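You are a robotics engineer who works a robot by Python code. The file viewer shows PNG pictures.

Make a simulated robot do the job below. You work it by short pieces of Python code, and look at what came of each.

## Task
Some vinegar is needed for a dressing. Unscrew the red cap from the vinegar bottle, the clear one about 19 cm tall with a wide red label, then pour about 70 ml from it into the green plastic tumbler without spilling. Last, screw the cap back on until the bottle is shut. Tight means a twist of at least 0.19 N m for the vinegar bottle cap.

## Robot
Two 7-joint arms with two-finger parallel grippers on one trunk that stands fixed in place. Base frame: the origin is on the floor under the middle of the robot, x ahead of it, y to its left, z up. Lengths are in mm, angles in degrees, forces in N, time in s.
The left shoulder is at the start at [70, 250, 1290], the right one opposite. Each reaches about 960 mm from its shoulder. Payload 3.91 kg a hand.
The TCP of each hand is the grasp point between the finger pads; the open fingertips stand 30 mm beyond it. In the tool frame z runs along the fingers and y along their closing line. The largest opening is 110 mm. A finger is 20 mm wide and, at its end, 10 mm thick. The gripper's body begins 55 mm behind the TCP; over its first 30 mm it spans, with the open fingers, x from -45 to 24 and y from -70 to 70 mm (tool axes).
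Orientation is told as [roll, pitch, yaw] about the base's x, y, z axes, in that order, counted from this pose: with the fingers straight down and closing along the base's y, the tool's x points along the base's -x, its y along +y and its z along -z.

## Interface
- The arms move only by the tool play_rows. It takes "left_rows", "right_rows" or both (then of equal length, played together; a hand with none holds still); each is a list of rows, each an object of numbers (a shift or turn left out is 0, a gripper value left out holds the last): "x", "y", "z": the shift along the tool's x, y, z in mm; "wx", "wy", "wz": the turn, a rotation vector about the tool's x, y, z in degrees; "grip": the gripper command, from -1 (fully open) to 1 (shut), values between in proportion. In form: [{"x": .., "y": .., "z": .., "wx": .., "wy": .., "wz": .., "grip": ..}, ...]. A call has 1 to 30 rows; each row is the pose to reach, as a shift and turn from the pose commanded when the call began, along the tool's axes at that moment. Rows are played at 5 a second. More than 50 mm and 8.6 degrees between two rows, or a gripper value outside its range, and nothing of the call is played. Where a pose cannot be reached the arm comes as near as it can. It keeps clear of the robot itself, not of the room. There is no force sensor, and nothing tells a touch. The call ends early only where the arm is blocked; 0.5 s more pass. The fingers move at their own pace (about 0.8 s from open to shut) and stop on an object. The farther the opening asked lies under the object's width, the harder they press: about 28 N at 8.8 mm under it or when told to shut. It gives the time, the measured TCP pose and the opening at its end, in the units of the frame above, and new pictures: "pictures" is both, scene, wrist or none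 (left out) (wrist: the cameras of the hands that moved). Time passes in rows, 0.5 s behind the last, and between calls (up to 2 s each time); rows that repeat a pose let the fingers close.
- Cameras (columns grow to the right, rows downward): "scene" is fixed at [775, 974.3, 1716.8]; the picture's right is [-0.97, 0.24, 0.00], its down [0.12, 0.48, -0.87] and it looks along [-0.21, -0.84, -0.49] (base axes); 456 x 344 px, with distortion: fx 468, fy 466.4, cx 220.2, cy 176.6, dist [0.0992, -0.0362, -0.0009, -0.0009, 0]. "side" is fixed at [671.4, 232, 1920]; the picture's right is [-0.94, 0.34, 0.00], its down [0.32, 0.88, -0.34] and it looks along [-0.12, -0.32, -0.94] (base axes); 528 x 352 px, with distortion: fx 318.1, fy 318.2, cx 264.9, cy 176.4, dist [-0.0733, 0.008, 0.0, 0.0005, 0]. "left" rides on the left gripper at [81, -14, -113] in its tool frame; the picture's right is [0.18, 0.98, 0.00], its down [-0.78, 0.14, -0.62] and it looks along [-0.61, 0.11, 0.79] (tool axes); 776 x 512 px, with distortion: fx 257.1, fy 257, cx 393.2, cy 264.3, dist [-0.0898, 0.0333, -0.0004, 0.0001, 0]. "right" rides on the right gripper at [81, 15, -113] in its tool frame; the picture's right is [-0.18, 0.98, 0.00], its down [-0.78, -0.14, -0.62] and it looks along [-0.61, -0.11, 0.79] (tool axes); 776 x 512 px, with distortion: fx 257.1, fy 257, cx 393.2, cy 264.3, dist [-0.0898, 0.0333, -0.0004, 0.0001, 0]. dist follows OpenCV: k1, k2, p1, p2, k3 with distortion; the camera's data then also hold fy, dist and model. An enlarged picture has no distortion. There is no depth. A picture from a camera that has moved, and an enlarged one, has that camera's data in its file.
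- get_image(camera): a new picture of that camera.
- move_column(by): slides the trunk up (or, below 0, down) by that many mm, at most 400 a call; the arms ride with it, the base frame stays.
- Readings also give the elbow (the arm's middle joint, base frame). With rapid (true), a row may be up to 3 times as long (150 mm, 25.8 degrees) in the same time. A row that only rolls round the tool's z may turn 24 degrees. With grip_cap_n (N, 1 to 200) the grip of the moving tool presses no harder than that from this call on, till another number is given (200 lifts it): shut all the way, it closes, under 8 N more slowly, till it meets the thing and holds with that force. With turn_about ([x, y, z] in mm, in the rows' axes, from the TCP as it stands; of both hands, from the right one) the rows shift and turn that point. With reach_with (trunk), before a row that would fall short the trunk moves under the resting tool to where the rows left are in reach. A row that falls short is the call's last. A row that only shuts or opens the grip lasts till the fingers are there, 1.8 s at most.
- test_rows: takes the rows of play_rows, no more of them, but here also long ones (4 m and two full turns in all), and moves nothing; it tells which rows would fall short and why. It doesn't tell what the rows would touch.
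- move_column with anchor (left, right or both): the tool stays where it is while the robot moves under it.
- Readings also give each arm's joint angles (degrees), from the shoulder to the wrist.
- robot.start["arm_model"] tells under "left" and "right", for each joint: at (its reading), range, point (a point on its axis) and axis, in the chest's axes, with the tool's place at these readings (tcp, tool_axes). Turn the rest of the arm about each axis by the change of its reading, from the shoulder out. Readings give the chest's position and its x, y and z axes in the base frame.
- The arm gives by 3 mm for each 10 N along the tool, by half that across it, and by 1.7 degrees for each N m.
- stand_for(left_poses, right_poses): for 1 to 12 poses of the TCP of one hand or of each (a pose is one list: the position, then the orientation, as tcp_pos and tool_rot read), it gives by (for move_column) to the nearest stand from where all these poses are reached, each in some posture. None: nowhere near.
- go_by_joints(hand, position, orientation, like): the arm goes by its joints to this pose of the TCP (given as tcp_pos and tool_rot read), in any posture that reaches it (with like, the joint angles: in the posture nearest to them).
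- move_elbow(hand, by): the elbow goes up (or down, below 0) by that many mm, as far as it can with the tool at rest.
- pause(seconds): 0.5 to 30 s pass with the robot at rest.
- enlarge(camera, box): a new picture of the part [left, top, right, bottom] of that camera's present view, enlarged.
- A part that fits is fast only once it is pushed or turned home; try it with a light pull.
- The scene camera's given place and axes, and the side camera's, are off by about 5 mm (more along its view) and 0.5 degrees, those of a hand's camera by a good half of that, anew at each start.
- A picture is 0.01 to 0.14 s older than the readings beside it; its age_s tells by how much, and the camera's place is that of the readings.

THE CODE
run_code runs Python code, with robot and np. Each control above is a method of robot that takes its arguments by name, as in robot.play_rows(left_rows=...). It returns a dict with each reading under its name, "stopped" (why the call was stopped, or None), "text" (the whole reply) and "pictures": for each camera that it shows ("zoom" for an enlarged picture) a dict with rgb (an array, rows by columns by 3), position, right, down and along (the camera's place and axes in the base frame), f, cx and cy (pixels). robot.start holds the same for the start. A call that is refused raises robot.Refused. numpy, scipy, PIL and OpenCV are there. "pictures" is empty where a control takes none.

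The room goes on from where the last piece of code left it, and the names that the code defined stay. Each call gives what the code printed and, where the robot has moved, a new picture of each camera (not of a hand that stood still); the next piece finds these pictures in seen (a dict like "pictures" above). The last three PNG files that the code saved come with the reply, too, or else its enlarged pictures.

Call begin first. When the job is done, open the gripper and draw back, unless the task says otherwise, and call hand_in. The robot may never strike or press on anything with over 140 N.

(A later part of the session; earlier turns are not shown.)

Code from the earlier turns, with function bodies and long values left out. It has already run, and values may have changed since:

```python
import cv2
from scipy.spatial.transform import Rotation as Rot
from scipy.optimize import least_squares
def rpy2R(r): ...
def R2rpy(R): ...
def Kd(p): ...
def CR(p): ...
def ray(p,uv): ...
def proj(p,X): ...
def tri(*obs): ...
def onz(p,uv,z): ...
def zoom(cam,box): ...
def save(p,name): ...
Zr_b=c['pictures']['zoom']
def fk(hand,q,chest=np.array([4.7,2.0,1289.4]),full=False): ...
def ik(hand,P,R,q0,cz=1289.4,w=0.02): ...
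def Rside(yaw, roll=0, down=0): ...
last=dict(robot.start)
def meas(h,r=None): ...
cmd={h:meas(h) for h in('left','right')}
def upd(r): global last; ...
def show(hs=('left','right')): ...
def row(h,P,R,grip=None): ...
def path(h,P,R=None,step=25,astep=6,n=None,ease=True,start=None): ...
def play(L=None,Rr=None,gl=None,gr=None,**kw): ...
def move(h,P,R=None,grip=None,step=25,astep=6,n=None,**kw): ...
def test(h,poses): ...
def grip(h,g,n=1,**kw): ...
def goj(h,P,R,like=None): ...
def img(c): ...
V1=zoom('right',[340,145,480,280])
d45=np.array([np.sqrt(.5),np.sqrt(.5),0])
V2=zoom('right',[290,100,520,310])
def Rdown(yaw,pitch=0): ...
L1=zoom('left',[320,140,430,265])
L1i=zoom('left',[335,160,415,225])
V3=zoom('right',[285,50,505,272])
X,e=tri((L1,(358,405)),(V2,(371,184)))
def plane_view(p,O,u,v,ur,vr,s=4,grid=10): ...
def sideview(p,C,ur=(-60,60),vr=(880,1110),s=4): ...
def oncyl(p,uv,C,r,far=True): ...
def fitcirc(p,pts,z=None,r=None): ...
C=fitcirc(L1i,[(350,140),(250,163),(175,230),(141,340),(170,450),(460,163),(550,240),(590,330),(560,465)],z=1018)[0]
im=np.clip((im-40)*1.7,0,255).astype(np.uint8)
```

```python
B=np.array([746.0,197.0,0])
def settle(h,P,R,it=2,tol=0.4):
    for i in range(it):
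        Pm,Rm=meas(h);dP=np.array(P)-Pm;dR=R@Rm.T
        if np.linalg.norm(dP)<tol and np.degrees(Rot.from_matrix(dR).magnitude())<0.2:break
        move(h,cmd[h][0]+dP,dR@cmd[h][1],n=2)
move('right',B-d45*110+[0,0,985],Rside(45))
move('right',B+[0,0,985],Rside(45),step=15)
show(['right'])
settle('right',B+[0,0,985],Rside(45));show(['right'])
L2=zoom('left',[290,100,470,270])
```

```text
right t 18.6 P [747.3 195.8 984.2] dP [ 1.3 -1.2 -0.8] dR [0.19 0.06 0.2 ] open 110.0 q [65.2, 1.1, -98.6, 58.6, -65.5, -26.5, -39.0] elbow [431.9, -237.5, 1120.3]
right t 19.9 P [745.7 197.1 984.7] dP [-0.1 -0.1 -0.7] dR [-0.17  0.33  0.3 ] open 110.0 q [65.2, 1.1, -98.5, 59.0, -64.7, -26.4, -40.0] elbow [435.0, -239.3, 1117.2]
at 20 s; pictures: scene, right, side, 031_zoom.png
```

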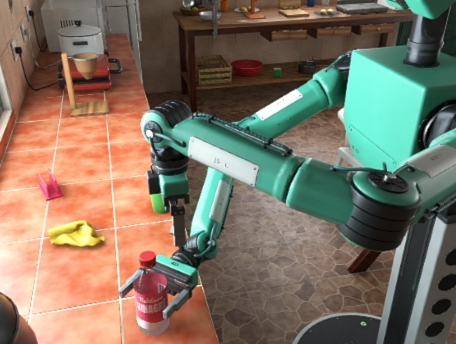

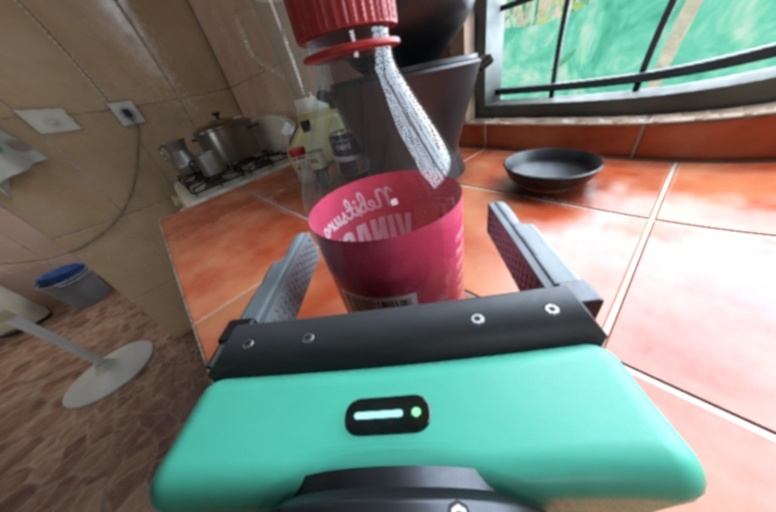

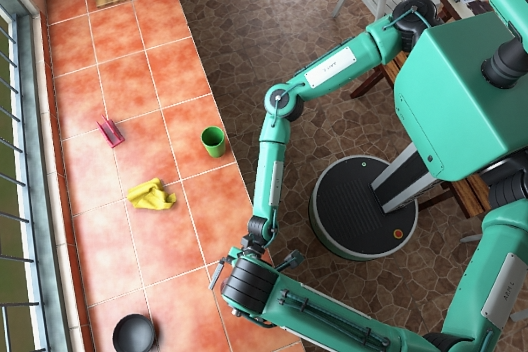

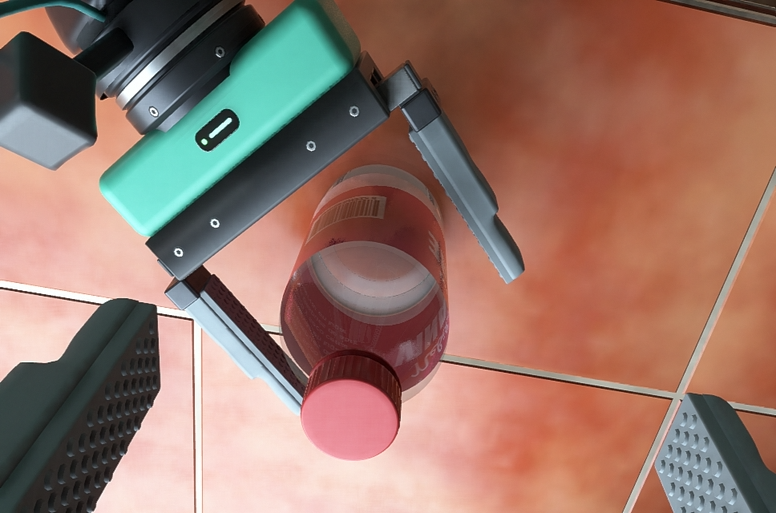

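```python
def circ(C,r,n=72,R=np.eye(3)):
    t=np.linspace(0,2*np.pi,n);return np.array(C)+(np.c_[np.cos(t),np.sin(t),0*t]*r)@R.T
def over(p,curves,name=None,col=(0,255,255),dots=False):
    im=np.ascontiguousarray(p['rgb']).copy()
    for c in curves:
        uv=proj(p,c)
        if dots or len(uv)==1:
            for u in uv: cv2.circle(im,(int(round(u[0]*16)),int(round(u[1]*16))),16,col,-1,cv2.LINE_AA,4)
        else: cv2.polylines(im,[(uv*16).round().astype(np.int32)],False,col,1,cv2.LINE_AA,4)
    if name:save(im,name)
    return im
def fingers(h):
    P,R=meas(h);w=last[h+'_opening']/2
    return [P+np.array([[10,s*w,-30],[10,s*w,30],[-10,s*w,30],[-10,s*w,-30]])@R.T for s in(-1,1)]
over(L2,fingers('right')+fingers('left')+[circ(B+[0,0,1018],36.1),circ(B+[0,0,1096],16.5)],'o1.png')
Rz=zoom('right',[230,0,570,330])
over(Rz,fingers('right')+[circ(B+[0,0,1018],36.1),circ(B+[0,0,1075],17.3),circ(B+[0,0,1079],17.3)],'o2.png')
```

```text
at 20 s; pictures: o1.png, o2.png
```

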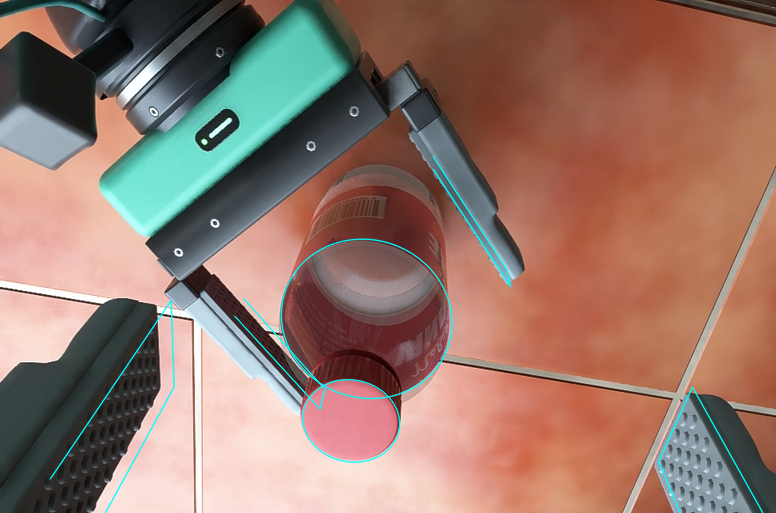

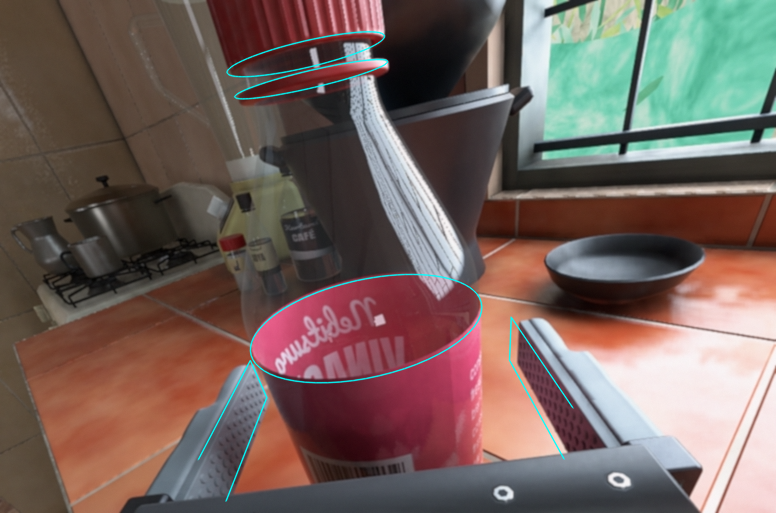

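```python
def g_of(w): return 1-2*w/110
grip('right',g_of(82),2);show(['right'])
for w in (76,72): grip('right',g_of(w),1)
show(['right'])
grip('right',1,3);show(['right'])
# left above the cap, fingers narrower
move('left',B+[0,0,1160],Rdown(0),grip=g_of(50));settle('left',B+[0,0,1160],Rdown(0));upd(robot.pause(seconds=0.5));show()
uv=proj(img('left'),B+[0,0,1096])[0];print(uv)
A0=zoom('left',[uv[0]-90,uv[1]-70,uv[0]+90,uv[1]+50])
over(A0,fingers('left')+[circ(B+[0,0,1096],16.5)],'o1.png')
```

```text
right t 20.7 P [746.1 197.5 984.9] dP [ 0.3  0.3 -0.5] dR [-0.35 -0.13  0.1 ] open 81.9 q [65.2, 1.0, -98.5, 58.7, -65.2, -26.5, -39.9] elbow [432.8, -237.0, 1121.7]
right t 22.2 P [745.8 196.5 985.1] dP [-0.  -0.7 -0.3] dR [ 0.06 -0.1   0.1 ] open 71.9 q [65.0, 1.0, -98.4, 58.7, -66.0, -26.7, -39.1] elbow [430.7, -235.6, 1119.1]
right t 23.4 P [746.2 197.  985.6] dP [ 0.4 -0.2  0.2] dR [-0.19  0.03  0.2 ] open 68.1 q [65.1, 1.0, -98.4, 58.7, -65.5, -26.4, -39.6] elbow [429.8, -237.4, 1120.1]
left t 26.5 P [ 746.2  196.9 1159.6] dP [ 0.2 -1.2 -0.2] dR [ 0.3  0.1 -0. ] open 50.1 q [93.9, 25.9, -86.7, 63.9, 90.7, -95.9, 38.1] elbow [437.8, 408.8, 1311.9]
right t 26.5 P [746.3 196.9 985.6] dP [ 0.5 -0.3  0.2] dR [-0.18 -0.07  0.1 ] open 68.1 q [65.2, 1.1, -98.4, 58.9, -65.1, -26.4, -39.9] elbow [431.3, -238.3, 1118.5]
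[394.4  206.75]
at 27 s; pictures: scene, right, left, side, o1.png
```

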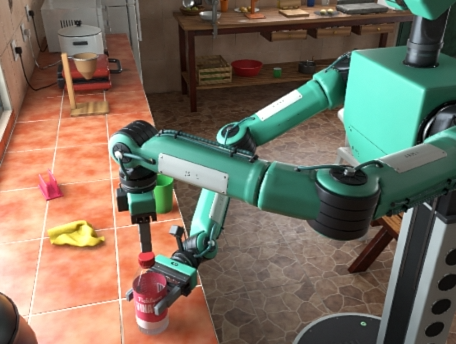

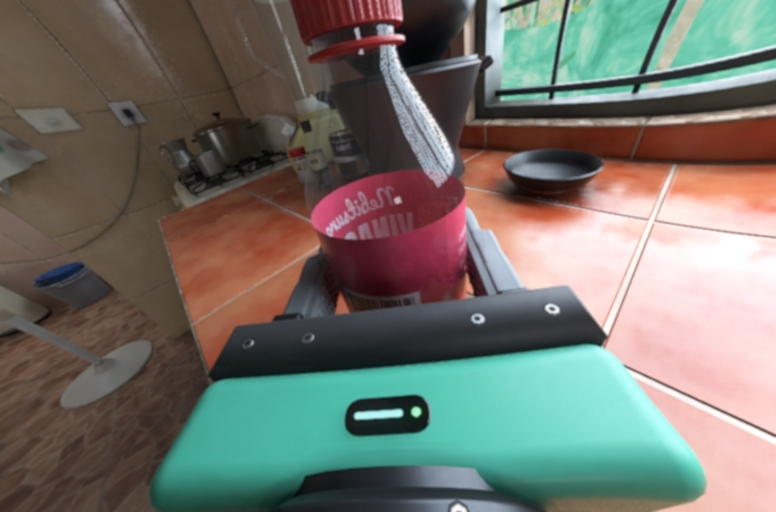

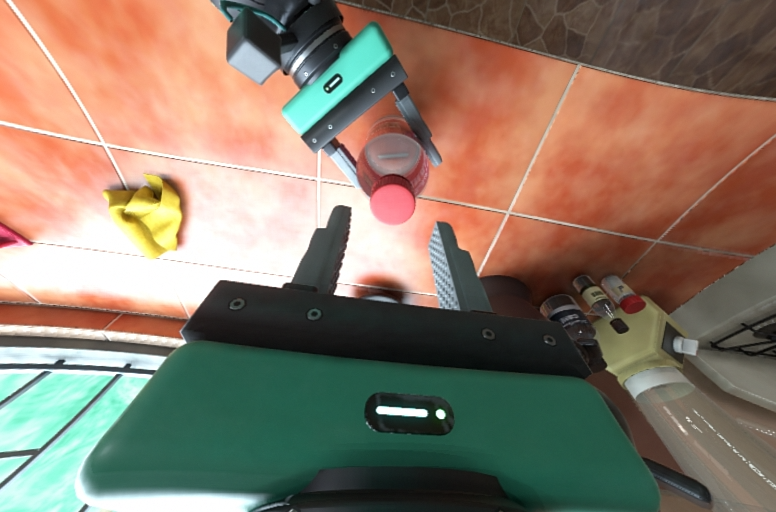

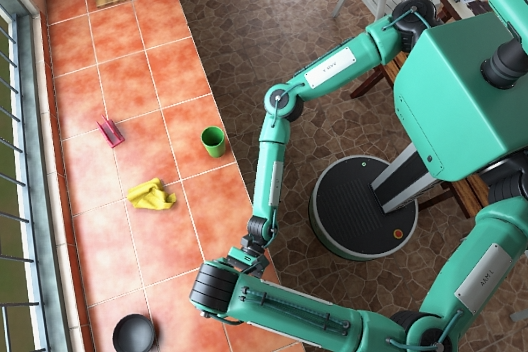

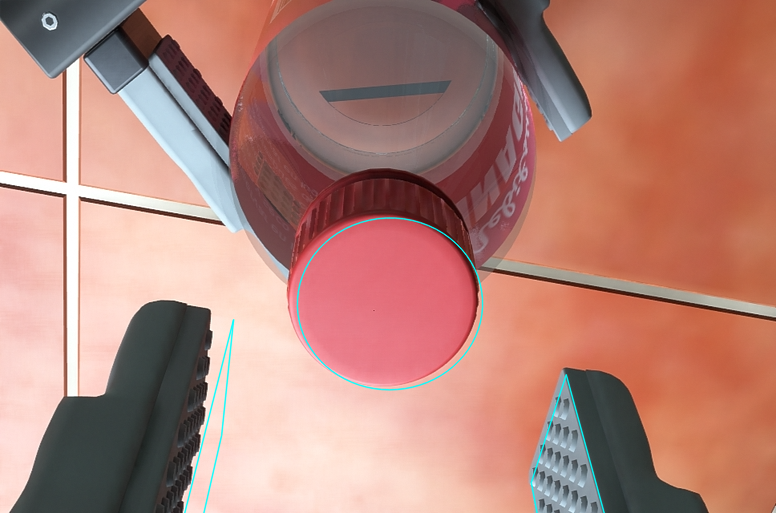

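```python
def yawpath(P0,P1,y0,y1,astep=15):
    n=int(np.ceil(abs(y1-y0)/astep));s=np.arange(1,n+1)/n
    return [(np.array(P0)+(np.array(P1)-P0)*t,Rdown(y0+(y1-y0)*t)) for t in s]
def spin(h,deg,dz=0,astep=15,**kw):
    # turn about the tool's own z; deg>0 = counter-clockwise seen from above; dz>0 = up
    P0,Rc=cmd[h];n=int(np.ceil(abs(deg)/astep));s=np.arange(1,n+1)/n
    p=[(P0-Rc[:,2]*dz*t,Rc@Rot.from_euler('z',-deg*t,degrees=True).as_matrix()) for t in s]
    return play(L=p,**kw)
A=[A0];Ap=[meas('left')]
ims=[]
for k in (1,2):
    spin('left',-90);upd(robot.pause(seconds=0.5));show(['left'])
    z=zoom('left',[304,136,484,256]);A.append(z);Ap.append(meas('left'))
    over(z,fingers('left')+[circ(B+[0,0,1096],16.5)],f'o{k}.png')
```

```text
left t 28.6 P [ 743.6  198.5 1159.2] dP [-2.4  0.4 -0.6] dR [-0.1  0.2 -0. ] open 50.1 q [93.3, 26.4, -85.5, 64.5, 90.2, -96.3, -51.8] elbow [434.7, 407.5, 1316.0]
left t 30.8 P [ 744.9  196.2 1160.8] dP [-1.1 -1.9  1. ] dR [-0.1  0.3  0.1] open 50.1 q [94.0, 26.2, -87.0, 64.1, 91.4, -95.6, -141.9] elbow [438.5, 411.6, 1318.8]
at 31 s; pictures: scene, right, left, side, o1.png, o2.png
```

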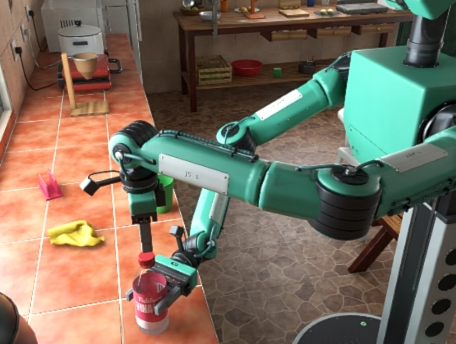

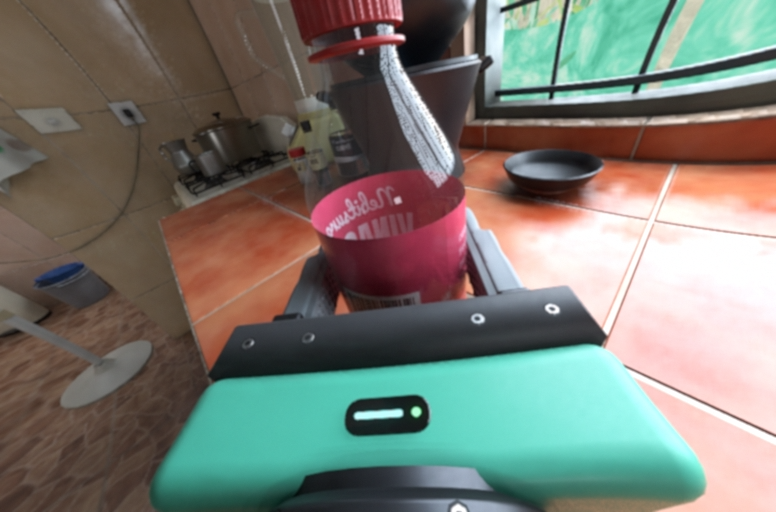

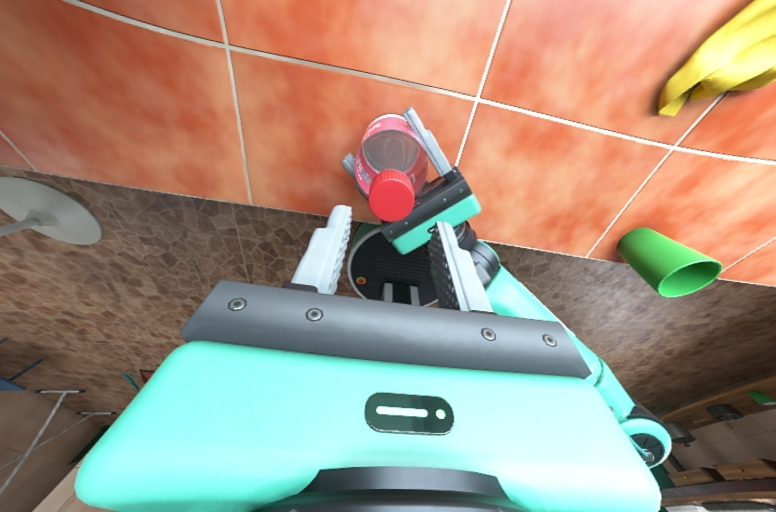

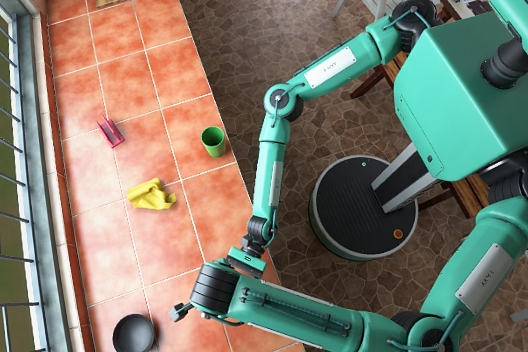

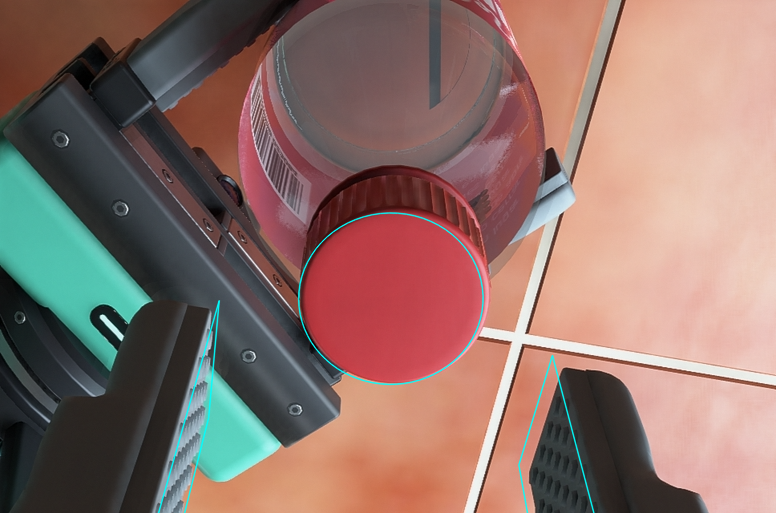

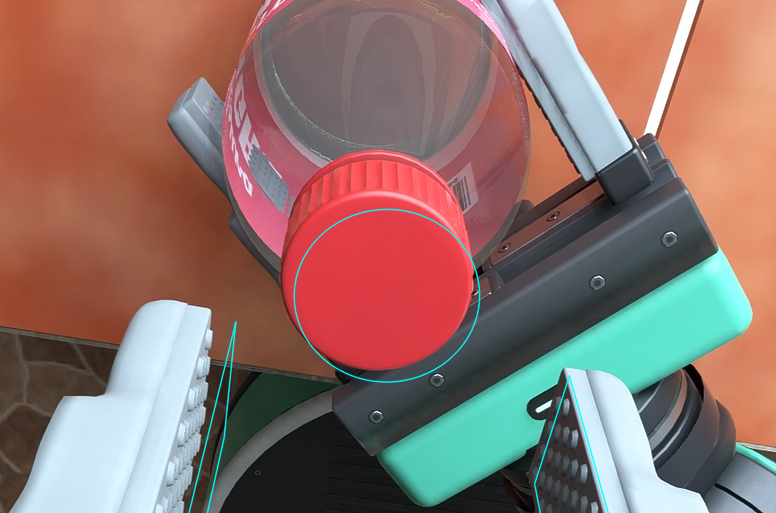

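```python
for z,(P,R) in zip(A,Ap):
    print('cam in tool',R.T@(z['position']-P),'along',(R.T@z['along']*100),'TCP',P, 'TCP from cam',z['position']-R@np.array([81,-14,-113]))
uvs=[(383,300),(394,299),(377,285)]
for z,uv in zip(A,uvs): print(onz(z,uv,1096))
print(cmd['left'][0])
f=img('left');print(f['position'],A[2]['position']);print(robot.pause(seconds=0.5)['text']);print(img('left')['position'])
```

```text
cam in tool [  81.9   -15.7  -112.23] along [-60.56  11.    78.81] TCP [ 746.2  196.9 1159.6] TCP from cam [ 745.3   195.2  1158.82]
cam in tool [  79.9  -13.1 -114.1] along [-60.47  10.87  78.9 ] TCP [ 743.6  198.5 1159.2] TCP from cam [ 744.5   197.41 1160.3 ]
cam in tool [  81.64  -16.07 -111.87] along [-60.44  10.92  78.91] TCP [ 744.9  196.2 1160.8] TCP from cam [ 745.53  198.27 1159.66]
[ 744.69  195.6  1096.  ]
[ 746.54  197.84 1096.  ]
[ 748.51  199.15 1096.  ]
[ 746.   198.1 1159.8]
[ 826.9  213.  1272.3] [ 826.9  213.  1272.3]
clock: 31.3
left_tcp_pos: [744.9, 196.3, 1160.7]
left_tool_rot: [0.4, -0.3, -179.9]
left_opening: 50.1
left_joint angles: [94.0, 26.2, -87.1, 64.1, 91.4, -95.6, -141.9]
left_elbow: [438.5, 411.6, 1318.8]
right_tcp_pos: [746.3, 196.9, 985.6]
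right_tool_rot: [137.2, 89.9, 2.4]
right_opening: 68.1
right_joint angles: [65.5, 1.0, -99.0, 58.9, -64.9, -26.7, -39.5]
right_elbow: [435.1, -235.3, 1120.8]
trunk travel left (down, up): [-725.0, 215.0]
chest position: [6.8, 1.4, 1289.1]
chest axes: [[1.0, 0.0, -0.0051], [0.0, 1.0, -0.001], [0.0051, 0.001, 1.0]]
[ 826.9  213.1 1272.3]
at 31 s; pictures: scene, side
```

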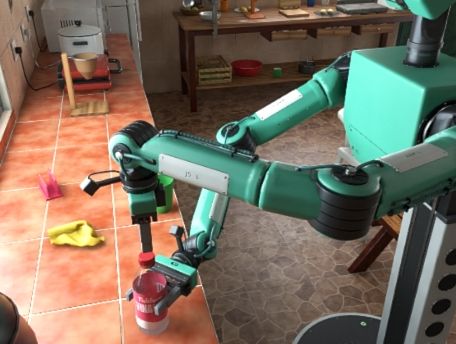

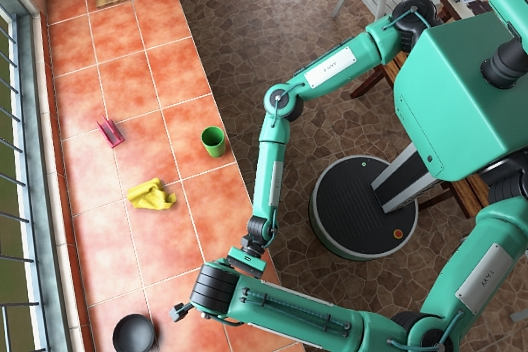

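```python
def toolcam(p,h):
    # same picture, but camera placed in the tool frame (nominal mount)
    q=dict(p);sg=1 if h=='left' else -1
    al=np.array([-0.605,0.1095*sg,0.7887]);al/=np.linalg.norm(al)
    rt=np.array([al[1],-al[0],0]);rt/=np.linalg.norm(rt)
    q['position']=np.array([81,-14.3 if h=='left' else 14.7,-113.]);q['along']=al;q['right']=rt;q['down']=np.cross(al,rt)
    return q
T=toolcam(A[2],'left');print(T['right'],T['down'])
print(proj(T,[[0,0,64],[10,-25,30],[10,25,30]]))
spin('left',-15)
Pc=np.array([747.7,198.0,0])
move('left',Pc+[0,0,1128],step=10);upd(robot.pause(seconds=0.5))
z1=zoom('left',[304,156,484,276]);T=toolcam(z1,'left')
over(T,[circ([0,0,32],16.5),np.array([[10,-25,-30],[10,-25,30],[-10,-25,30]]),np.array([[10,25,-30],[10,25,30],[-10,25,30]])],'o1.png');show(['left'])
```

```text
[0.18 0.98 0.  ] [-0.78  0.14 -0.61]
[[382.52 301.33]
 [225.   310.99]
 [557.5  365.75]]
left t 34.0 P [ 744.2  197.8 1128.6] dP [-3.5 -0.2  0.6] dR [-0.14 -0.02  0.1 ] open 50.1 q [91.0, 26.6, -86.6, 65.1, 89.1, -93.5, -156.3] elbow [435.6, 411.8, 1297.2]
at 34 s; pictures: scene, right, left, side, o1.png
```

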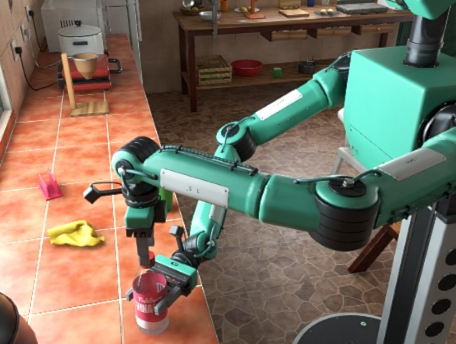

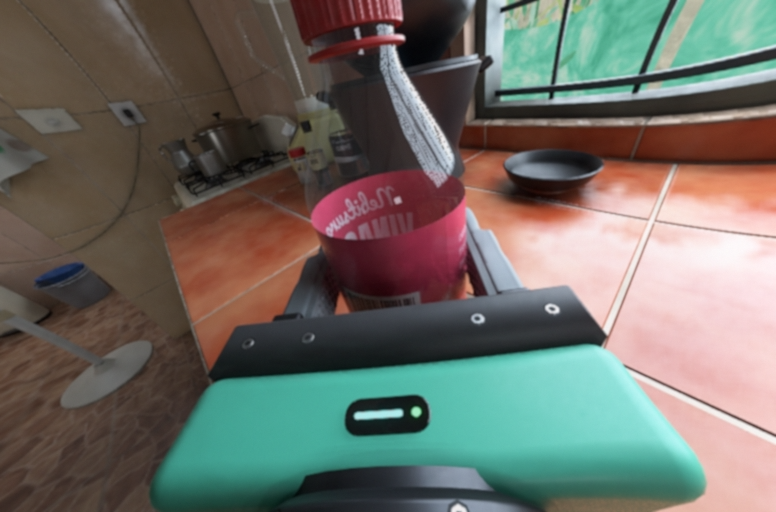

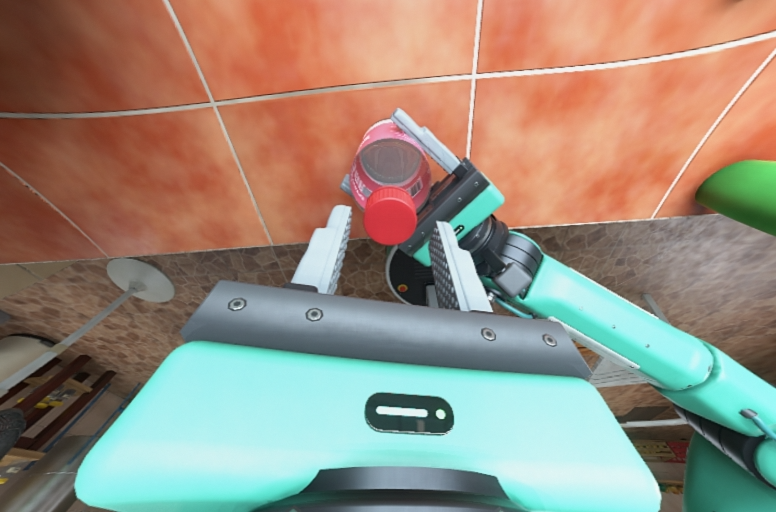

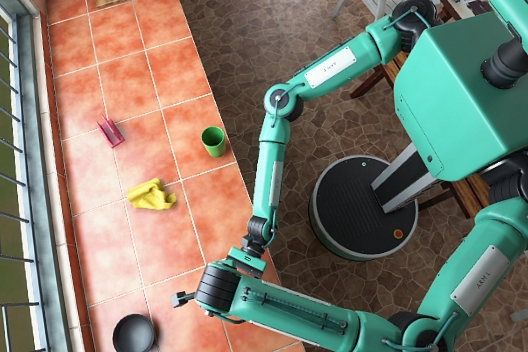

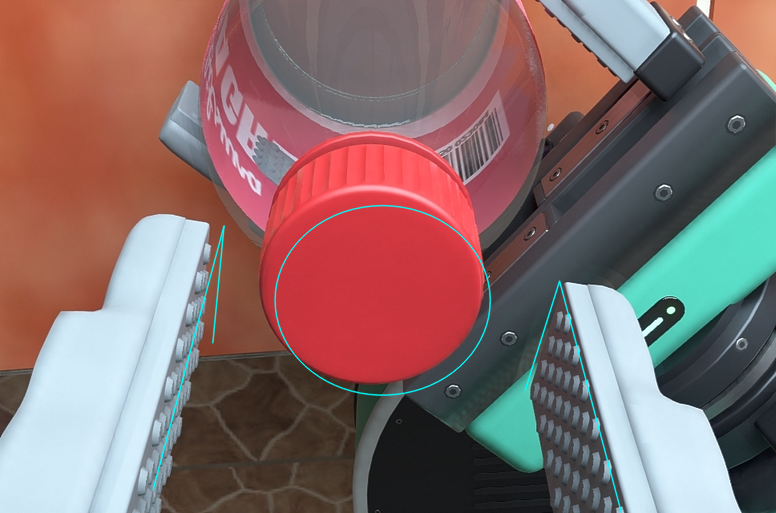

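```python
def tmove(h,d,n=None,**kw):
    P,R=cmd[h];return move(h,P+R@np.array(d,float),n=n,**kw)
tmove('left',[1.8,-1.1,0],n=2)
tmove('left',[0,0,16.5],step=8);upd(robot.pause(seconds=0.5));show()
z1=zoom('left',[304,176,484,296]);T=toolcam(z1,'left')
over(T,[circ([0,0,15.5],16.5),np.array([[10,-25,-30],[10,-25,30],[-10,-25,30]]),np.array([[10,25,-30],[10,25,30],[-10,25,30]])],'o1.png')
z2=zoom('right',[230,0,470,120]);save(z2,'o2.png')
z3=zoom('scene',[110,230,190,300]);save(z3,'o3.png')
```

```text
left t 36.1 P [ 747.3  197.5 1110.1] dP [-2.45 -1.04 -1.4 ] dR [-0.14 -0.02  0.1 ] open 50.1 q [89.6, 26.4, -86.6, 64.5, 88.2, -92.3, -156.8] elbow [438.3, 411.9, 1285.8]
right t 36.1 P [746.3 196.9 985.6] dP [ 0.5 -0.3  0.2] dR [-0.15  0.03  0.1 ] open 68.1 q [65.5, 1.0, -99.0, 58.9, -64.9, -26.7, -39.5] elbow [435.1, -235.3, 1120.8]
at 36 s; pictures: scene, left, side, o1.png, o2.png, o3.png
```

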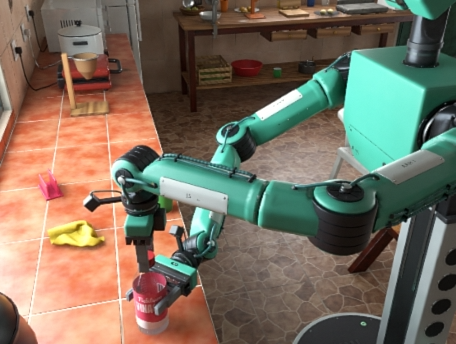

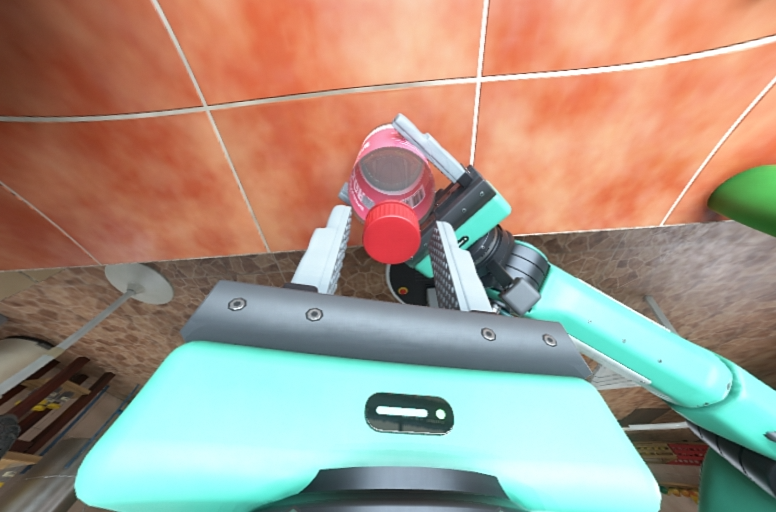

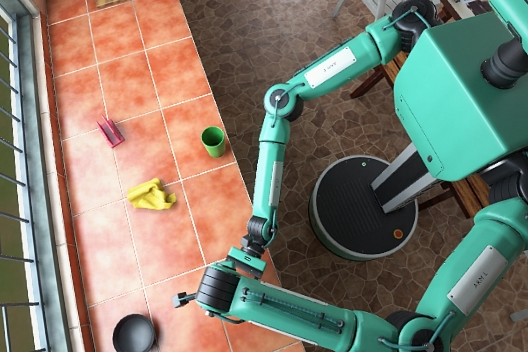

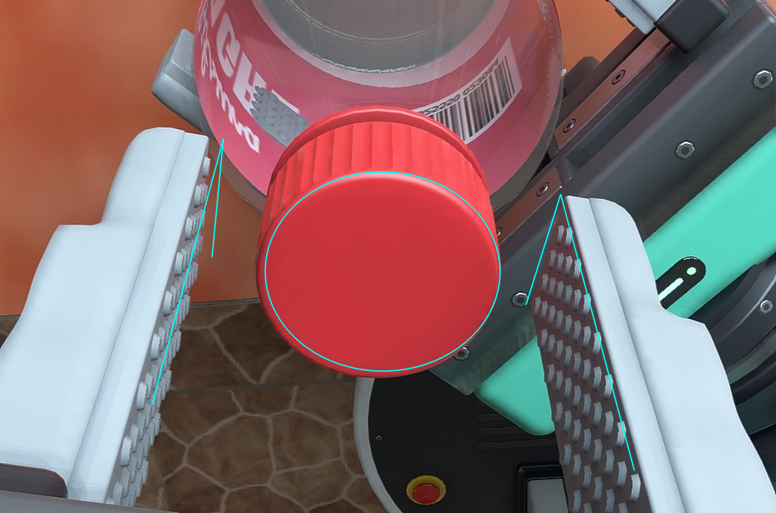

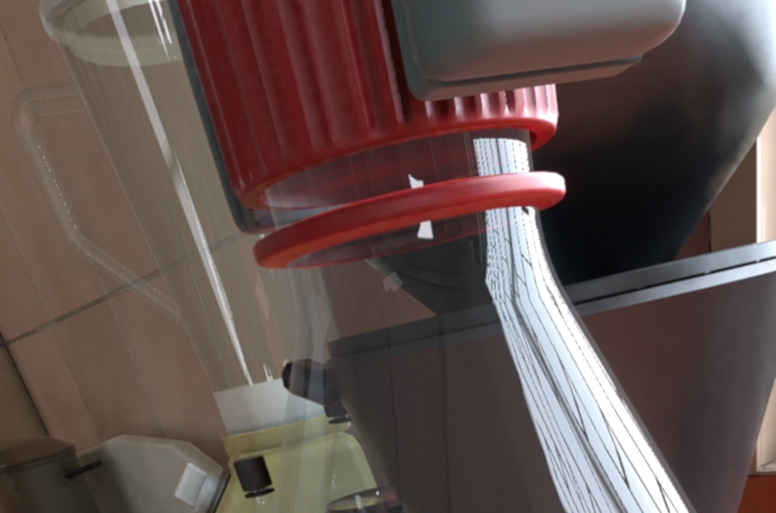

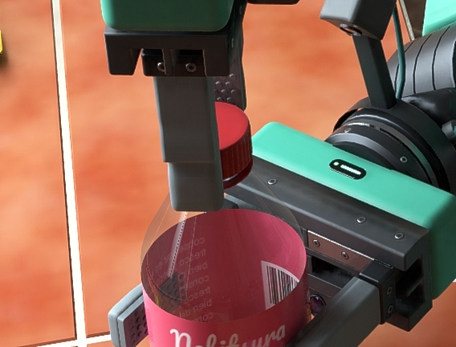

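```python
grip('left',g_of(38),1);grip('left',1,3);show()
cap_tight=(cmd['left'][0].copy(),cmd['left'][1].copy())
N0=zoom('right',[230,0,470,120]);save(N0,'o1.png');Rf0=img('right');Lz0=zoom('left',[304,176,484,296])
spin('left',60,dz=0.4,astep=6);show()
N1=zoom('right',[230,0,470,120]);save(N1,'o2.png');Lz1=zoom('left',[304,176,484,296])
save(np.hstack([Lz0['rgb'],Lz1['rgb']]),'o3.png')
```

```text
left t 38.1 P [ 748.   197.3 1111.3] dP [-1.75 -1.24 -0.2 ] dR [-0.21  0.11  0.1 ] open 32.5 q [89.6, 26.3, -86.6, 64.3, 88.3, -92.4, -156.9] elbow [438.1, 410.8, 1284.8]
right t 38.1 P [745.9 196.6 986.2] dP [ 0.1 -0.6  0.8] dR [-0.17  0.23  0.1 ] open 68.1 q [65.5, 1.0, -99.0, 58.9, -64.9, -26.7, -39.4] elbow [430.6, -238.5, 1119.5]
left t 40.5 P [ 747.8  197.3 1111.3] dP [-1.95 -1.24 -0.6 ] dR [0.41 0.03 0.2 ] open 32.5 q [89.0, 26.2, -86.1, 64.4, 87.3, -92.5, -96.7] elbow [439.2, 408.0, 1290.1]
right t 40.5 P [746.1 196.2 986.4] dP [ 0.3 -1.   1. ] dR [-0.08  0.18  0.2 ] open 68.1 q [65.0, 0.8, -99.1, 58.1, -66.5, -26.8, -38.0] elbow [433.1, -237.6, 1121.2]
at 40 s; pictures: scene, right, left, side, o1.png, o2.png, o3.png
```

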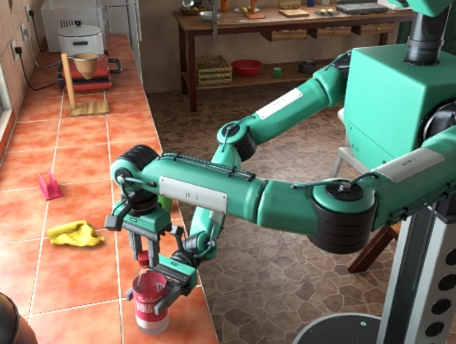

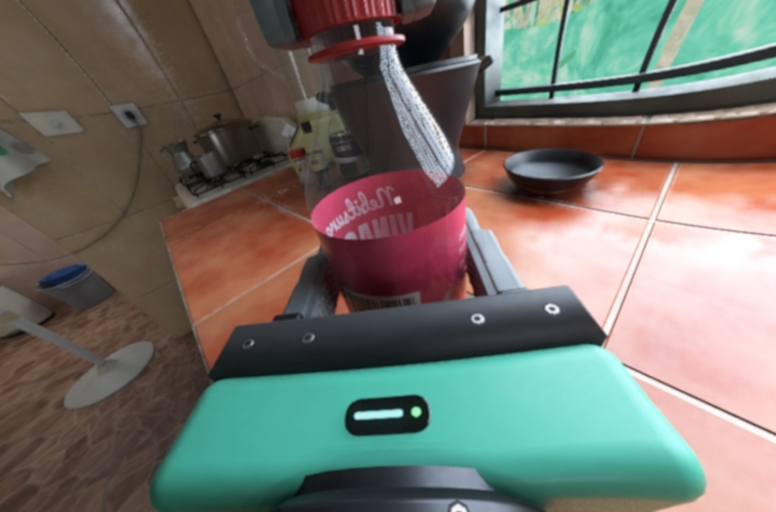

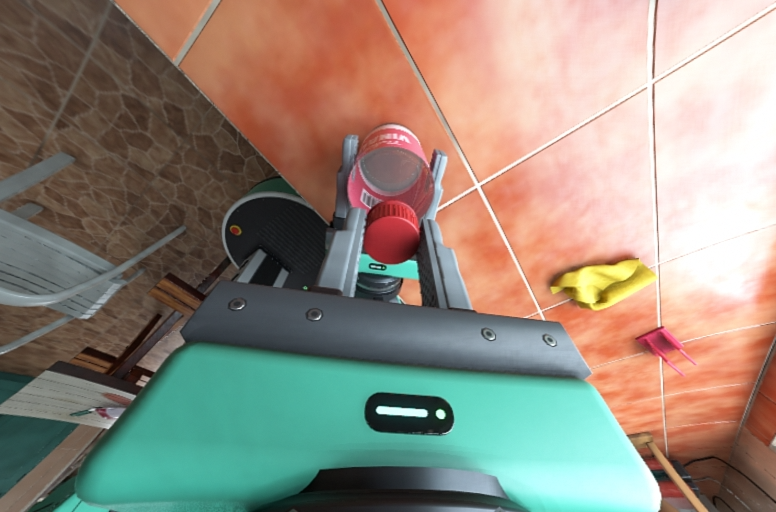

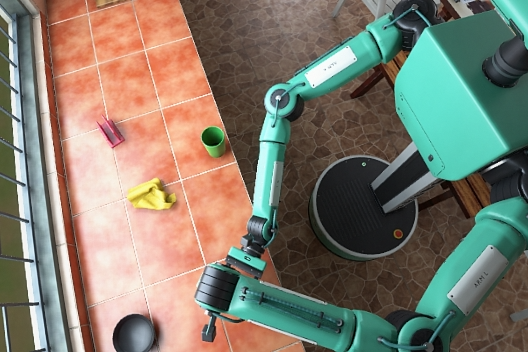

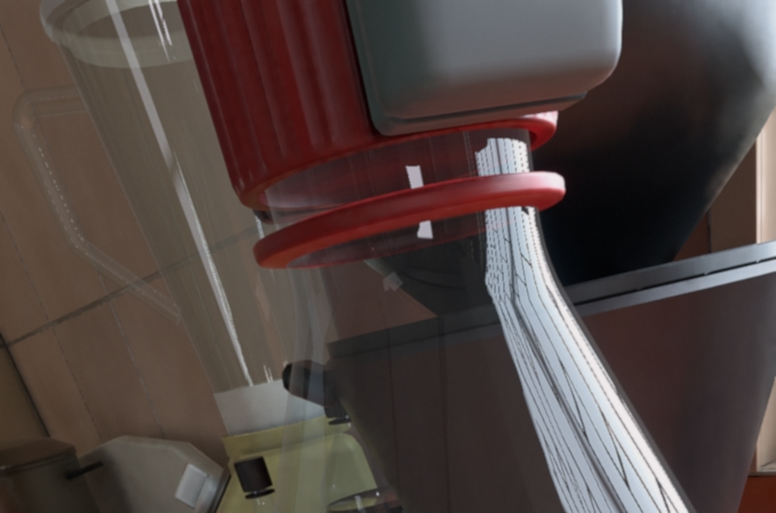

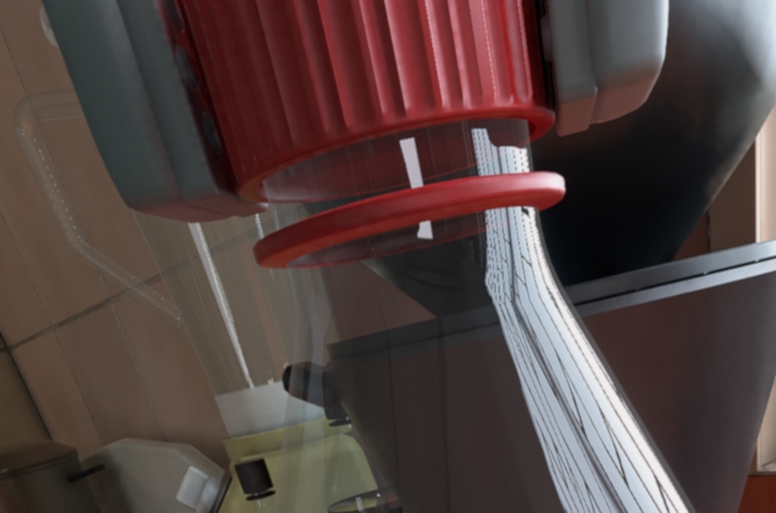

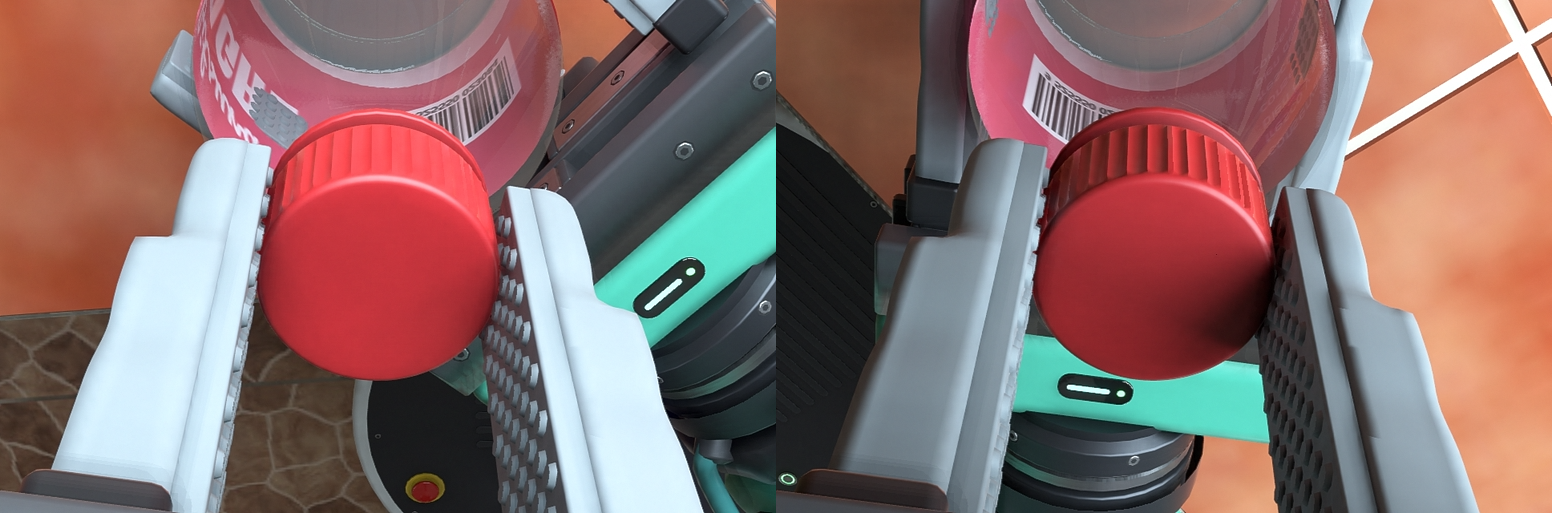

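```python
Ns=[N0,N1]
for k in range(2):
    spin('left',120,dz=1.0,astep=10);show()
    Ns.append(zoom('right',[230,0,470,120]))
save(np.vstack([np.hstack([n['rgb'][:300,150:650] for n in Ns[:2]]),np.hstack([n['rgb'][:300,150:650] for n in Ns[2:4]])]),'o1.png')
Lz2=zoom('left',[304,176,484,296]);save(Lz2,'o2.png')
```

```text
left t 43.3 P [ 748.4  197.3 1112.9] dP [-1.35 -1.24 -0.  ] dR [0.3  0.49 0.1 ] open 32.5 q [89.1, 25.9, -86.0, 63.7, 87.6, -93.1, 22.7] elbow [437.7, 407.8, 1289.9]
right t 43.3 P [748.  196.1 985. ] dP [ 2.2 -1.1 -0.4] dR [-0.13  0.42  0.1 ] open 68.1 q [65.1, 0.8, -98.9, 58.1, -65.9, -26.4, -38.4] elbow [433.1, -237.6, 1121.2]
left t 46.0 P [ 747.9  198.4 1116.3] dP [-1.85 -0.15  2.4 ] dR [-0.26  0.29  0.3 ] open 32.5 q [87.3, 25.9, -81.8, 64.0, 85.0, -94.9, 142.9] elbow [438.0, 407.8, 1280.2]
right t 46.0 P [746.7 197.5 985.1] dP [ 0.9  0.3 -0.3] dR [-0.24  0.15  0.2 ] open 68.1 q [65.3, 0.9, -98.9, 58.5, -65.2, -26.5, -39.3] elbow [434.8, -236.7, 1120.4]
at 46 s; pictures: scene, right, left, side, o1.png, o2.png
```

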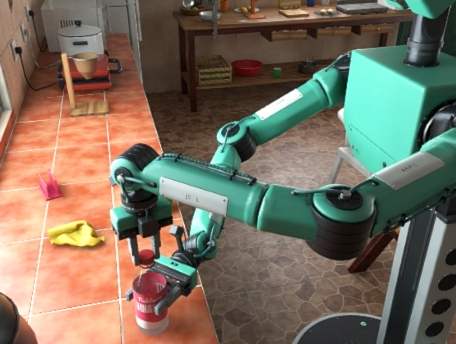

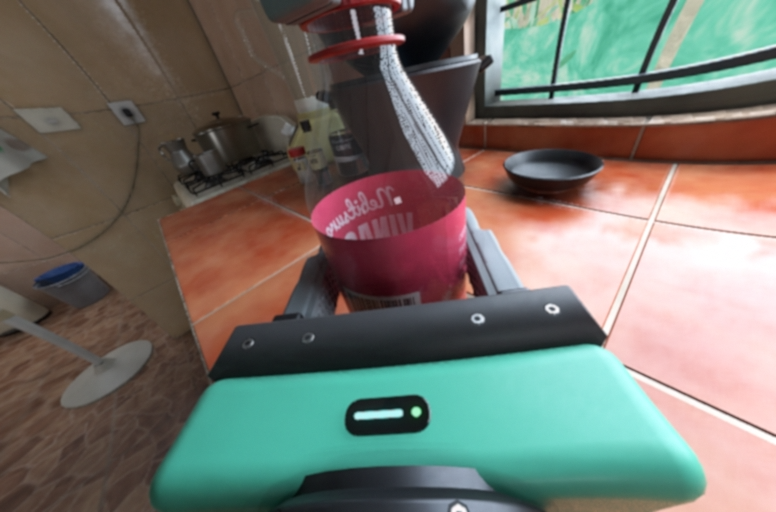

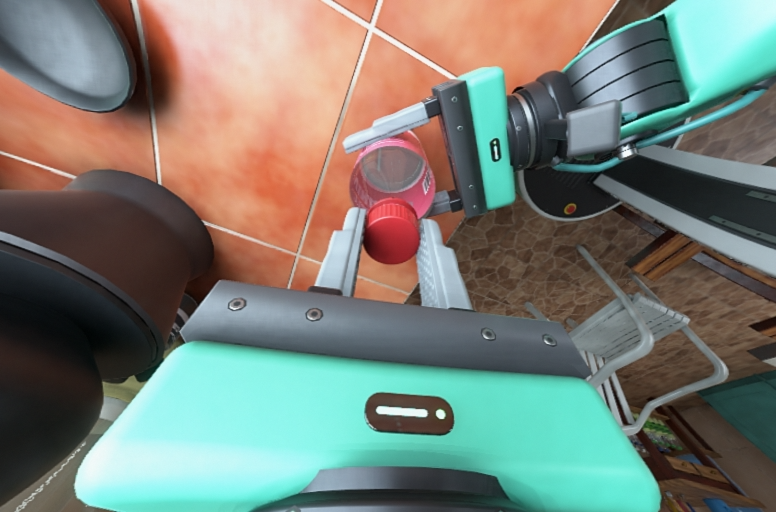

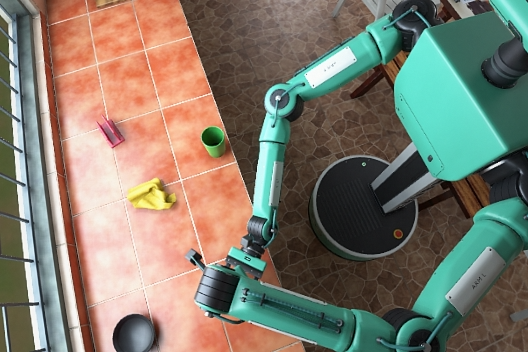

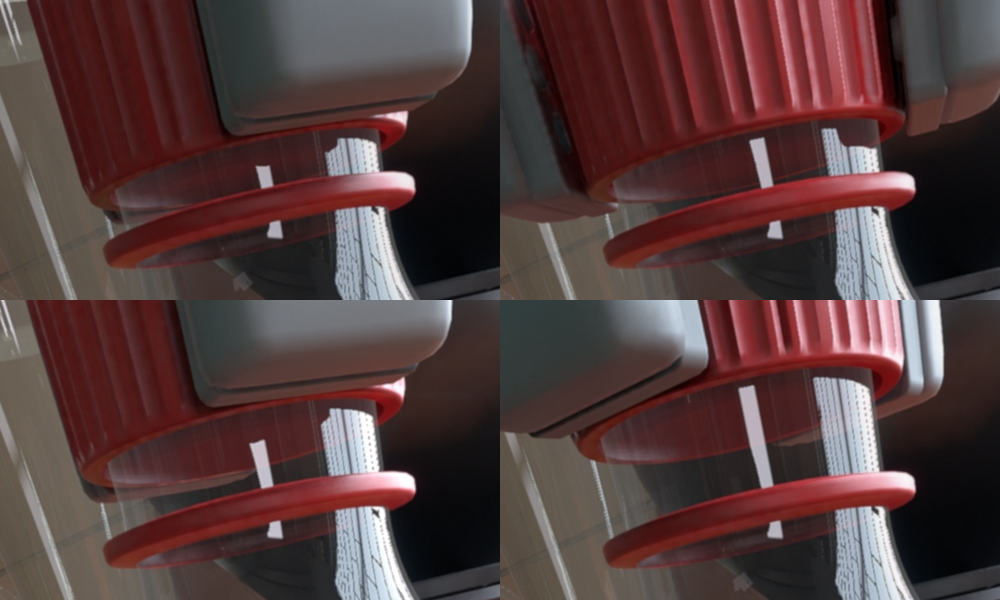

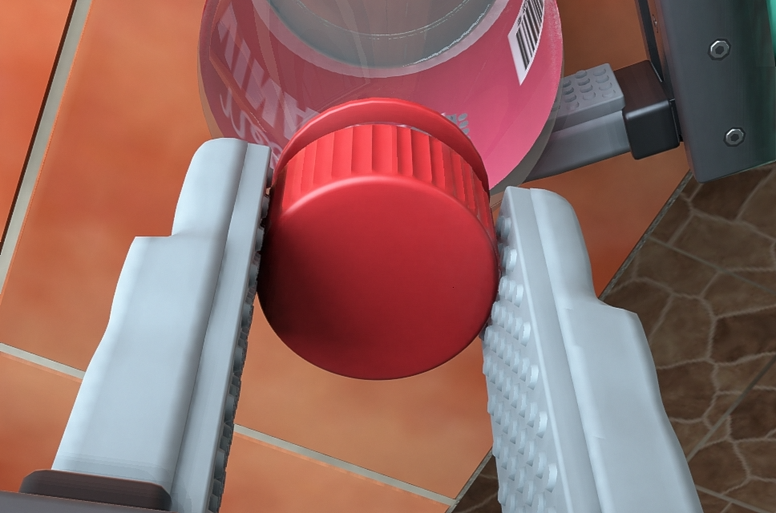

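```python
spin('left',15,dz=2.0,astep=5);show()
Ns.append(zoom('right',[230,0,470,120]))
tmove('left',[0,0,-3],n=3);show()
Ns.append(zoom('right',[230,0,470,120]))
save(np.hstack([n['rgb'][:300,150:650] for n in Ns[3:6]]),'o1.png')
```

```text
left t 47.1 P [ 750.1  197.  1115.9] dP [ 0.36 -1.55 -0.  ] dR [-0.11  0.04 -0.  ] open 32.5 q [86.8, 25.9, -81.5, 64.0, 84.3, -94.7, 157.8] elbow [437.3, 406.5, 1283.0]
right t 47.1 P [746.5 197.4 985. ] dP [ 0.7  0.2 -0.4] dR [-0.14  0.03  0.1 ] open 68.1 q [64.8, 0.6, -99.1, 57.6, -67.0, -26.8, -37.7] elbow [433.4, -233.9, 1124.6]
left t 47.9 P [ 749.7  197.5 1119.7] dP [-0.04 -1.06  0.8 ] dR [-0.11  0.04 -0.1 ] open 32.5 q [87.0, 25.8, -81.4, 64.1, 84.4, -95.0, 157.8] elbow [438.4, 405.0, 1278.6]
right t 47.9 P [746.5 197.3 985. ] dP [ 0.7  0.1 -0.4] dR [-0.09  0.04  0.2 ] open 68.1 q [64.8, 0.6, -99.1, 57.7, -67.0, -26.8, -37.7] elbow [433.4, -233.9, 1124.6]
at 48 s; pictures: scene, right, left, side, o1.png
```

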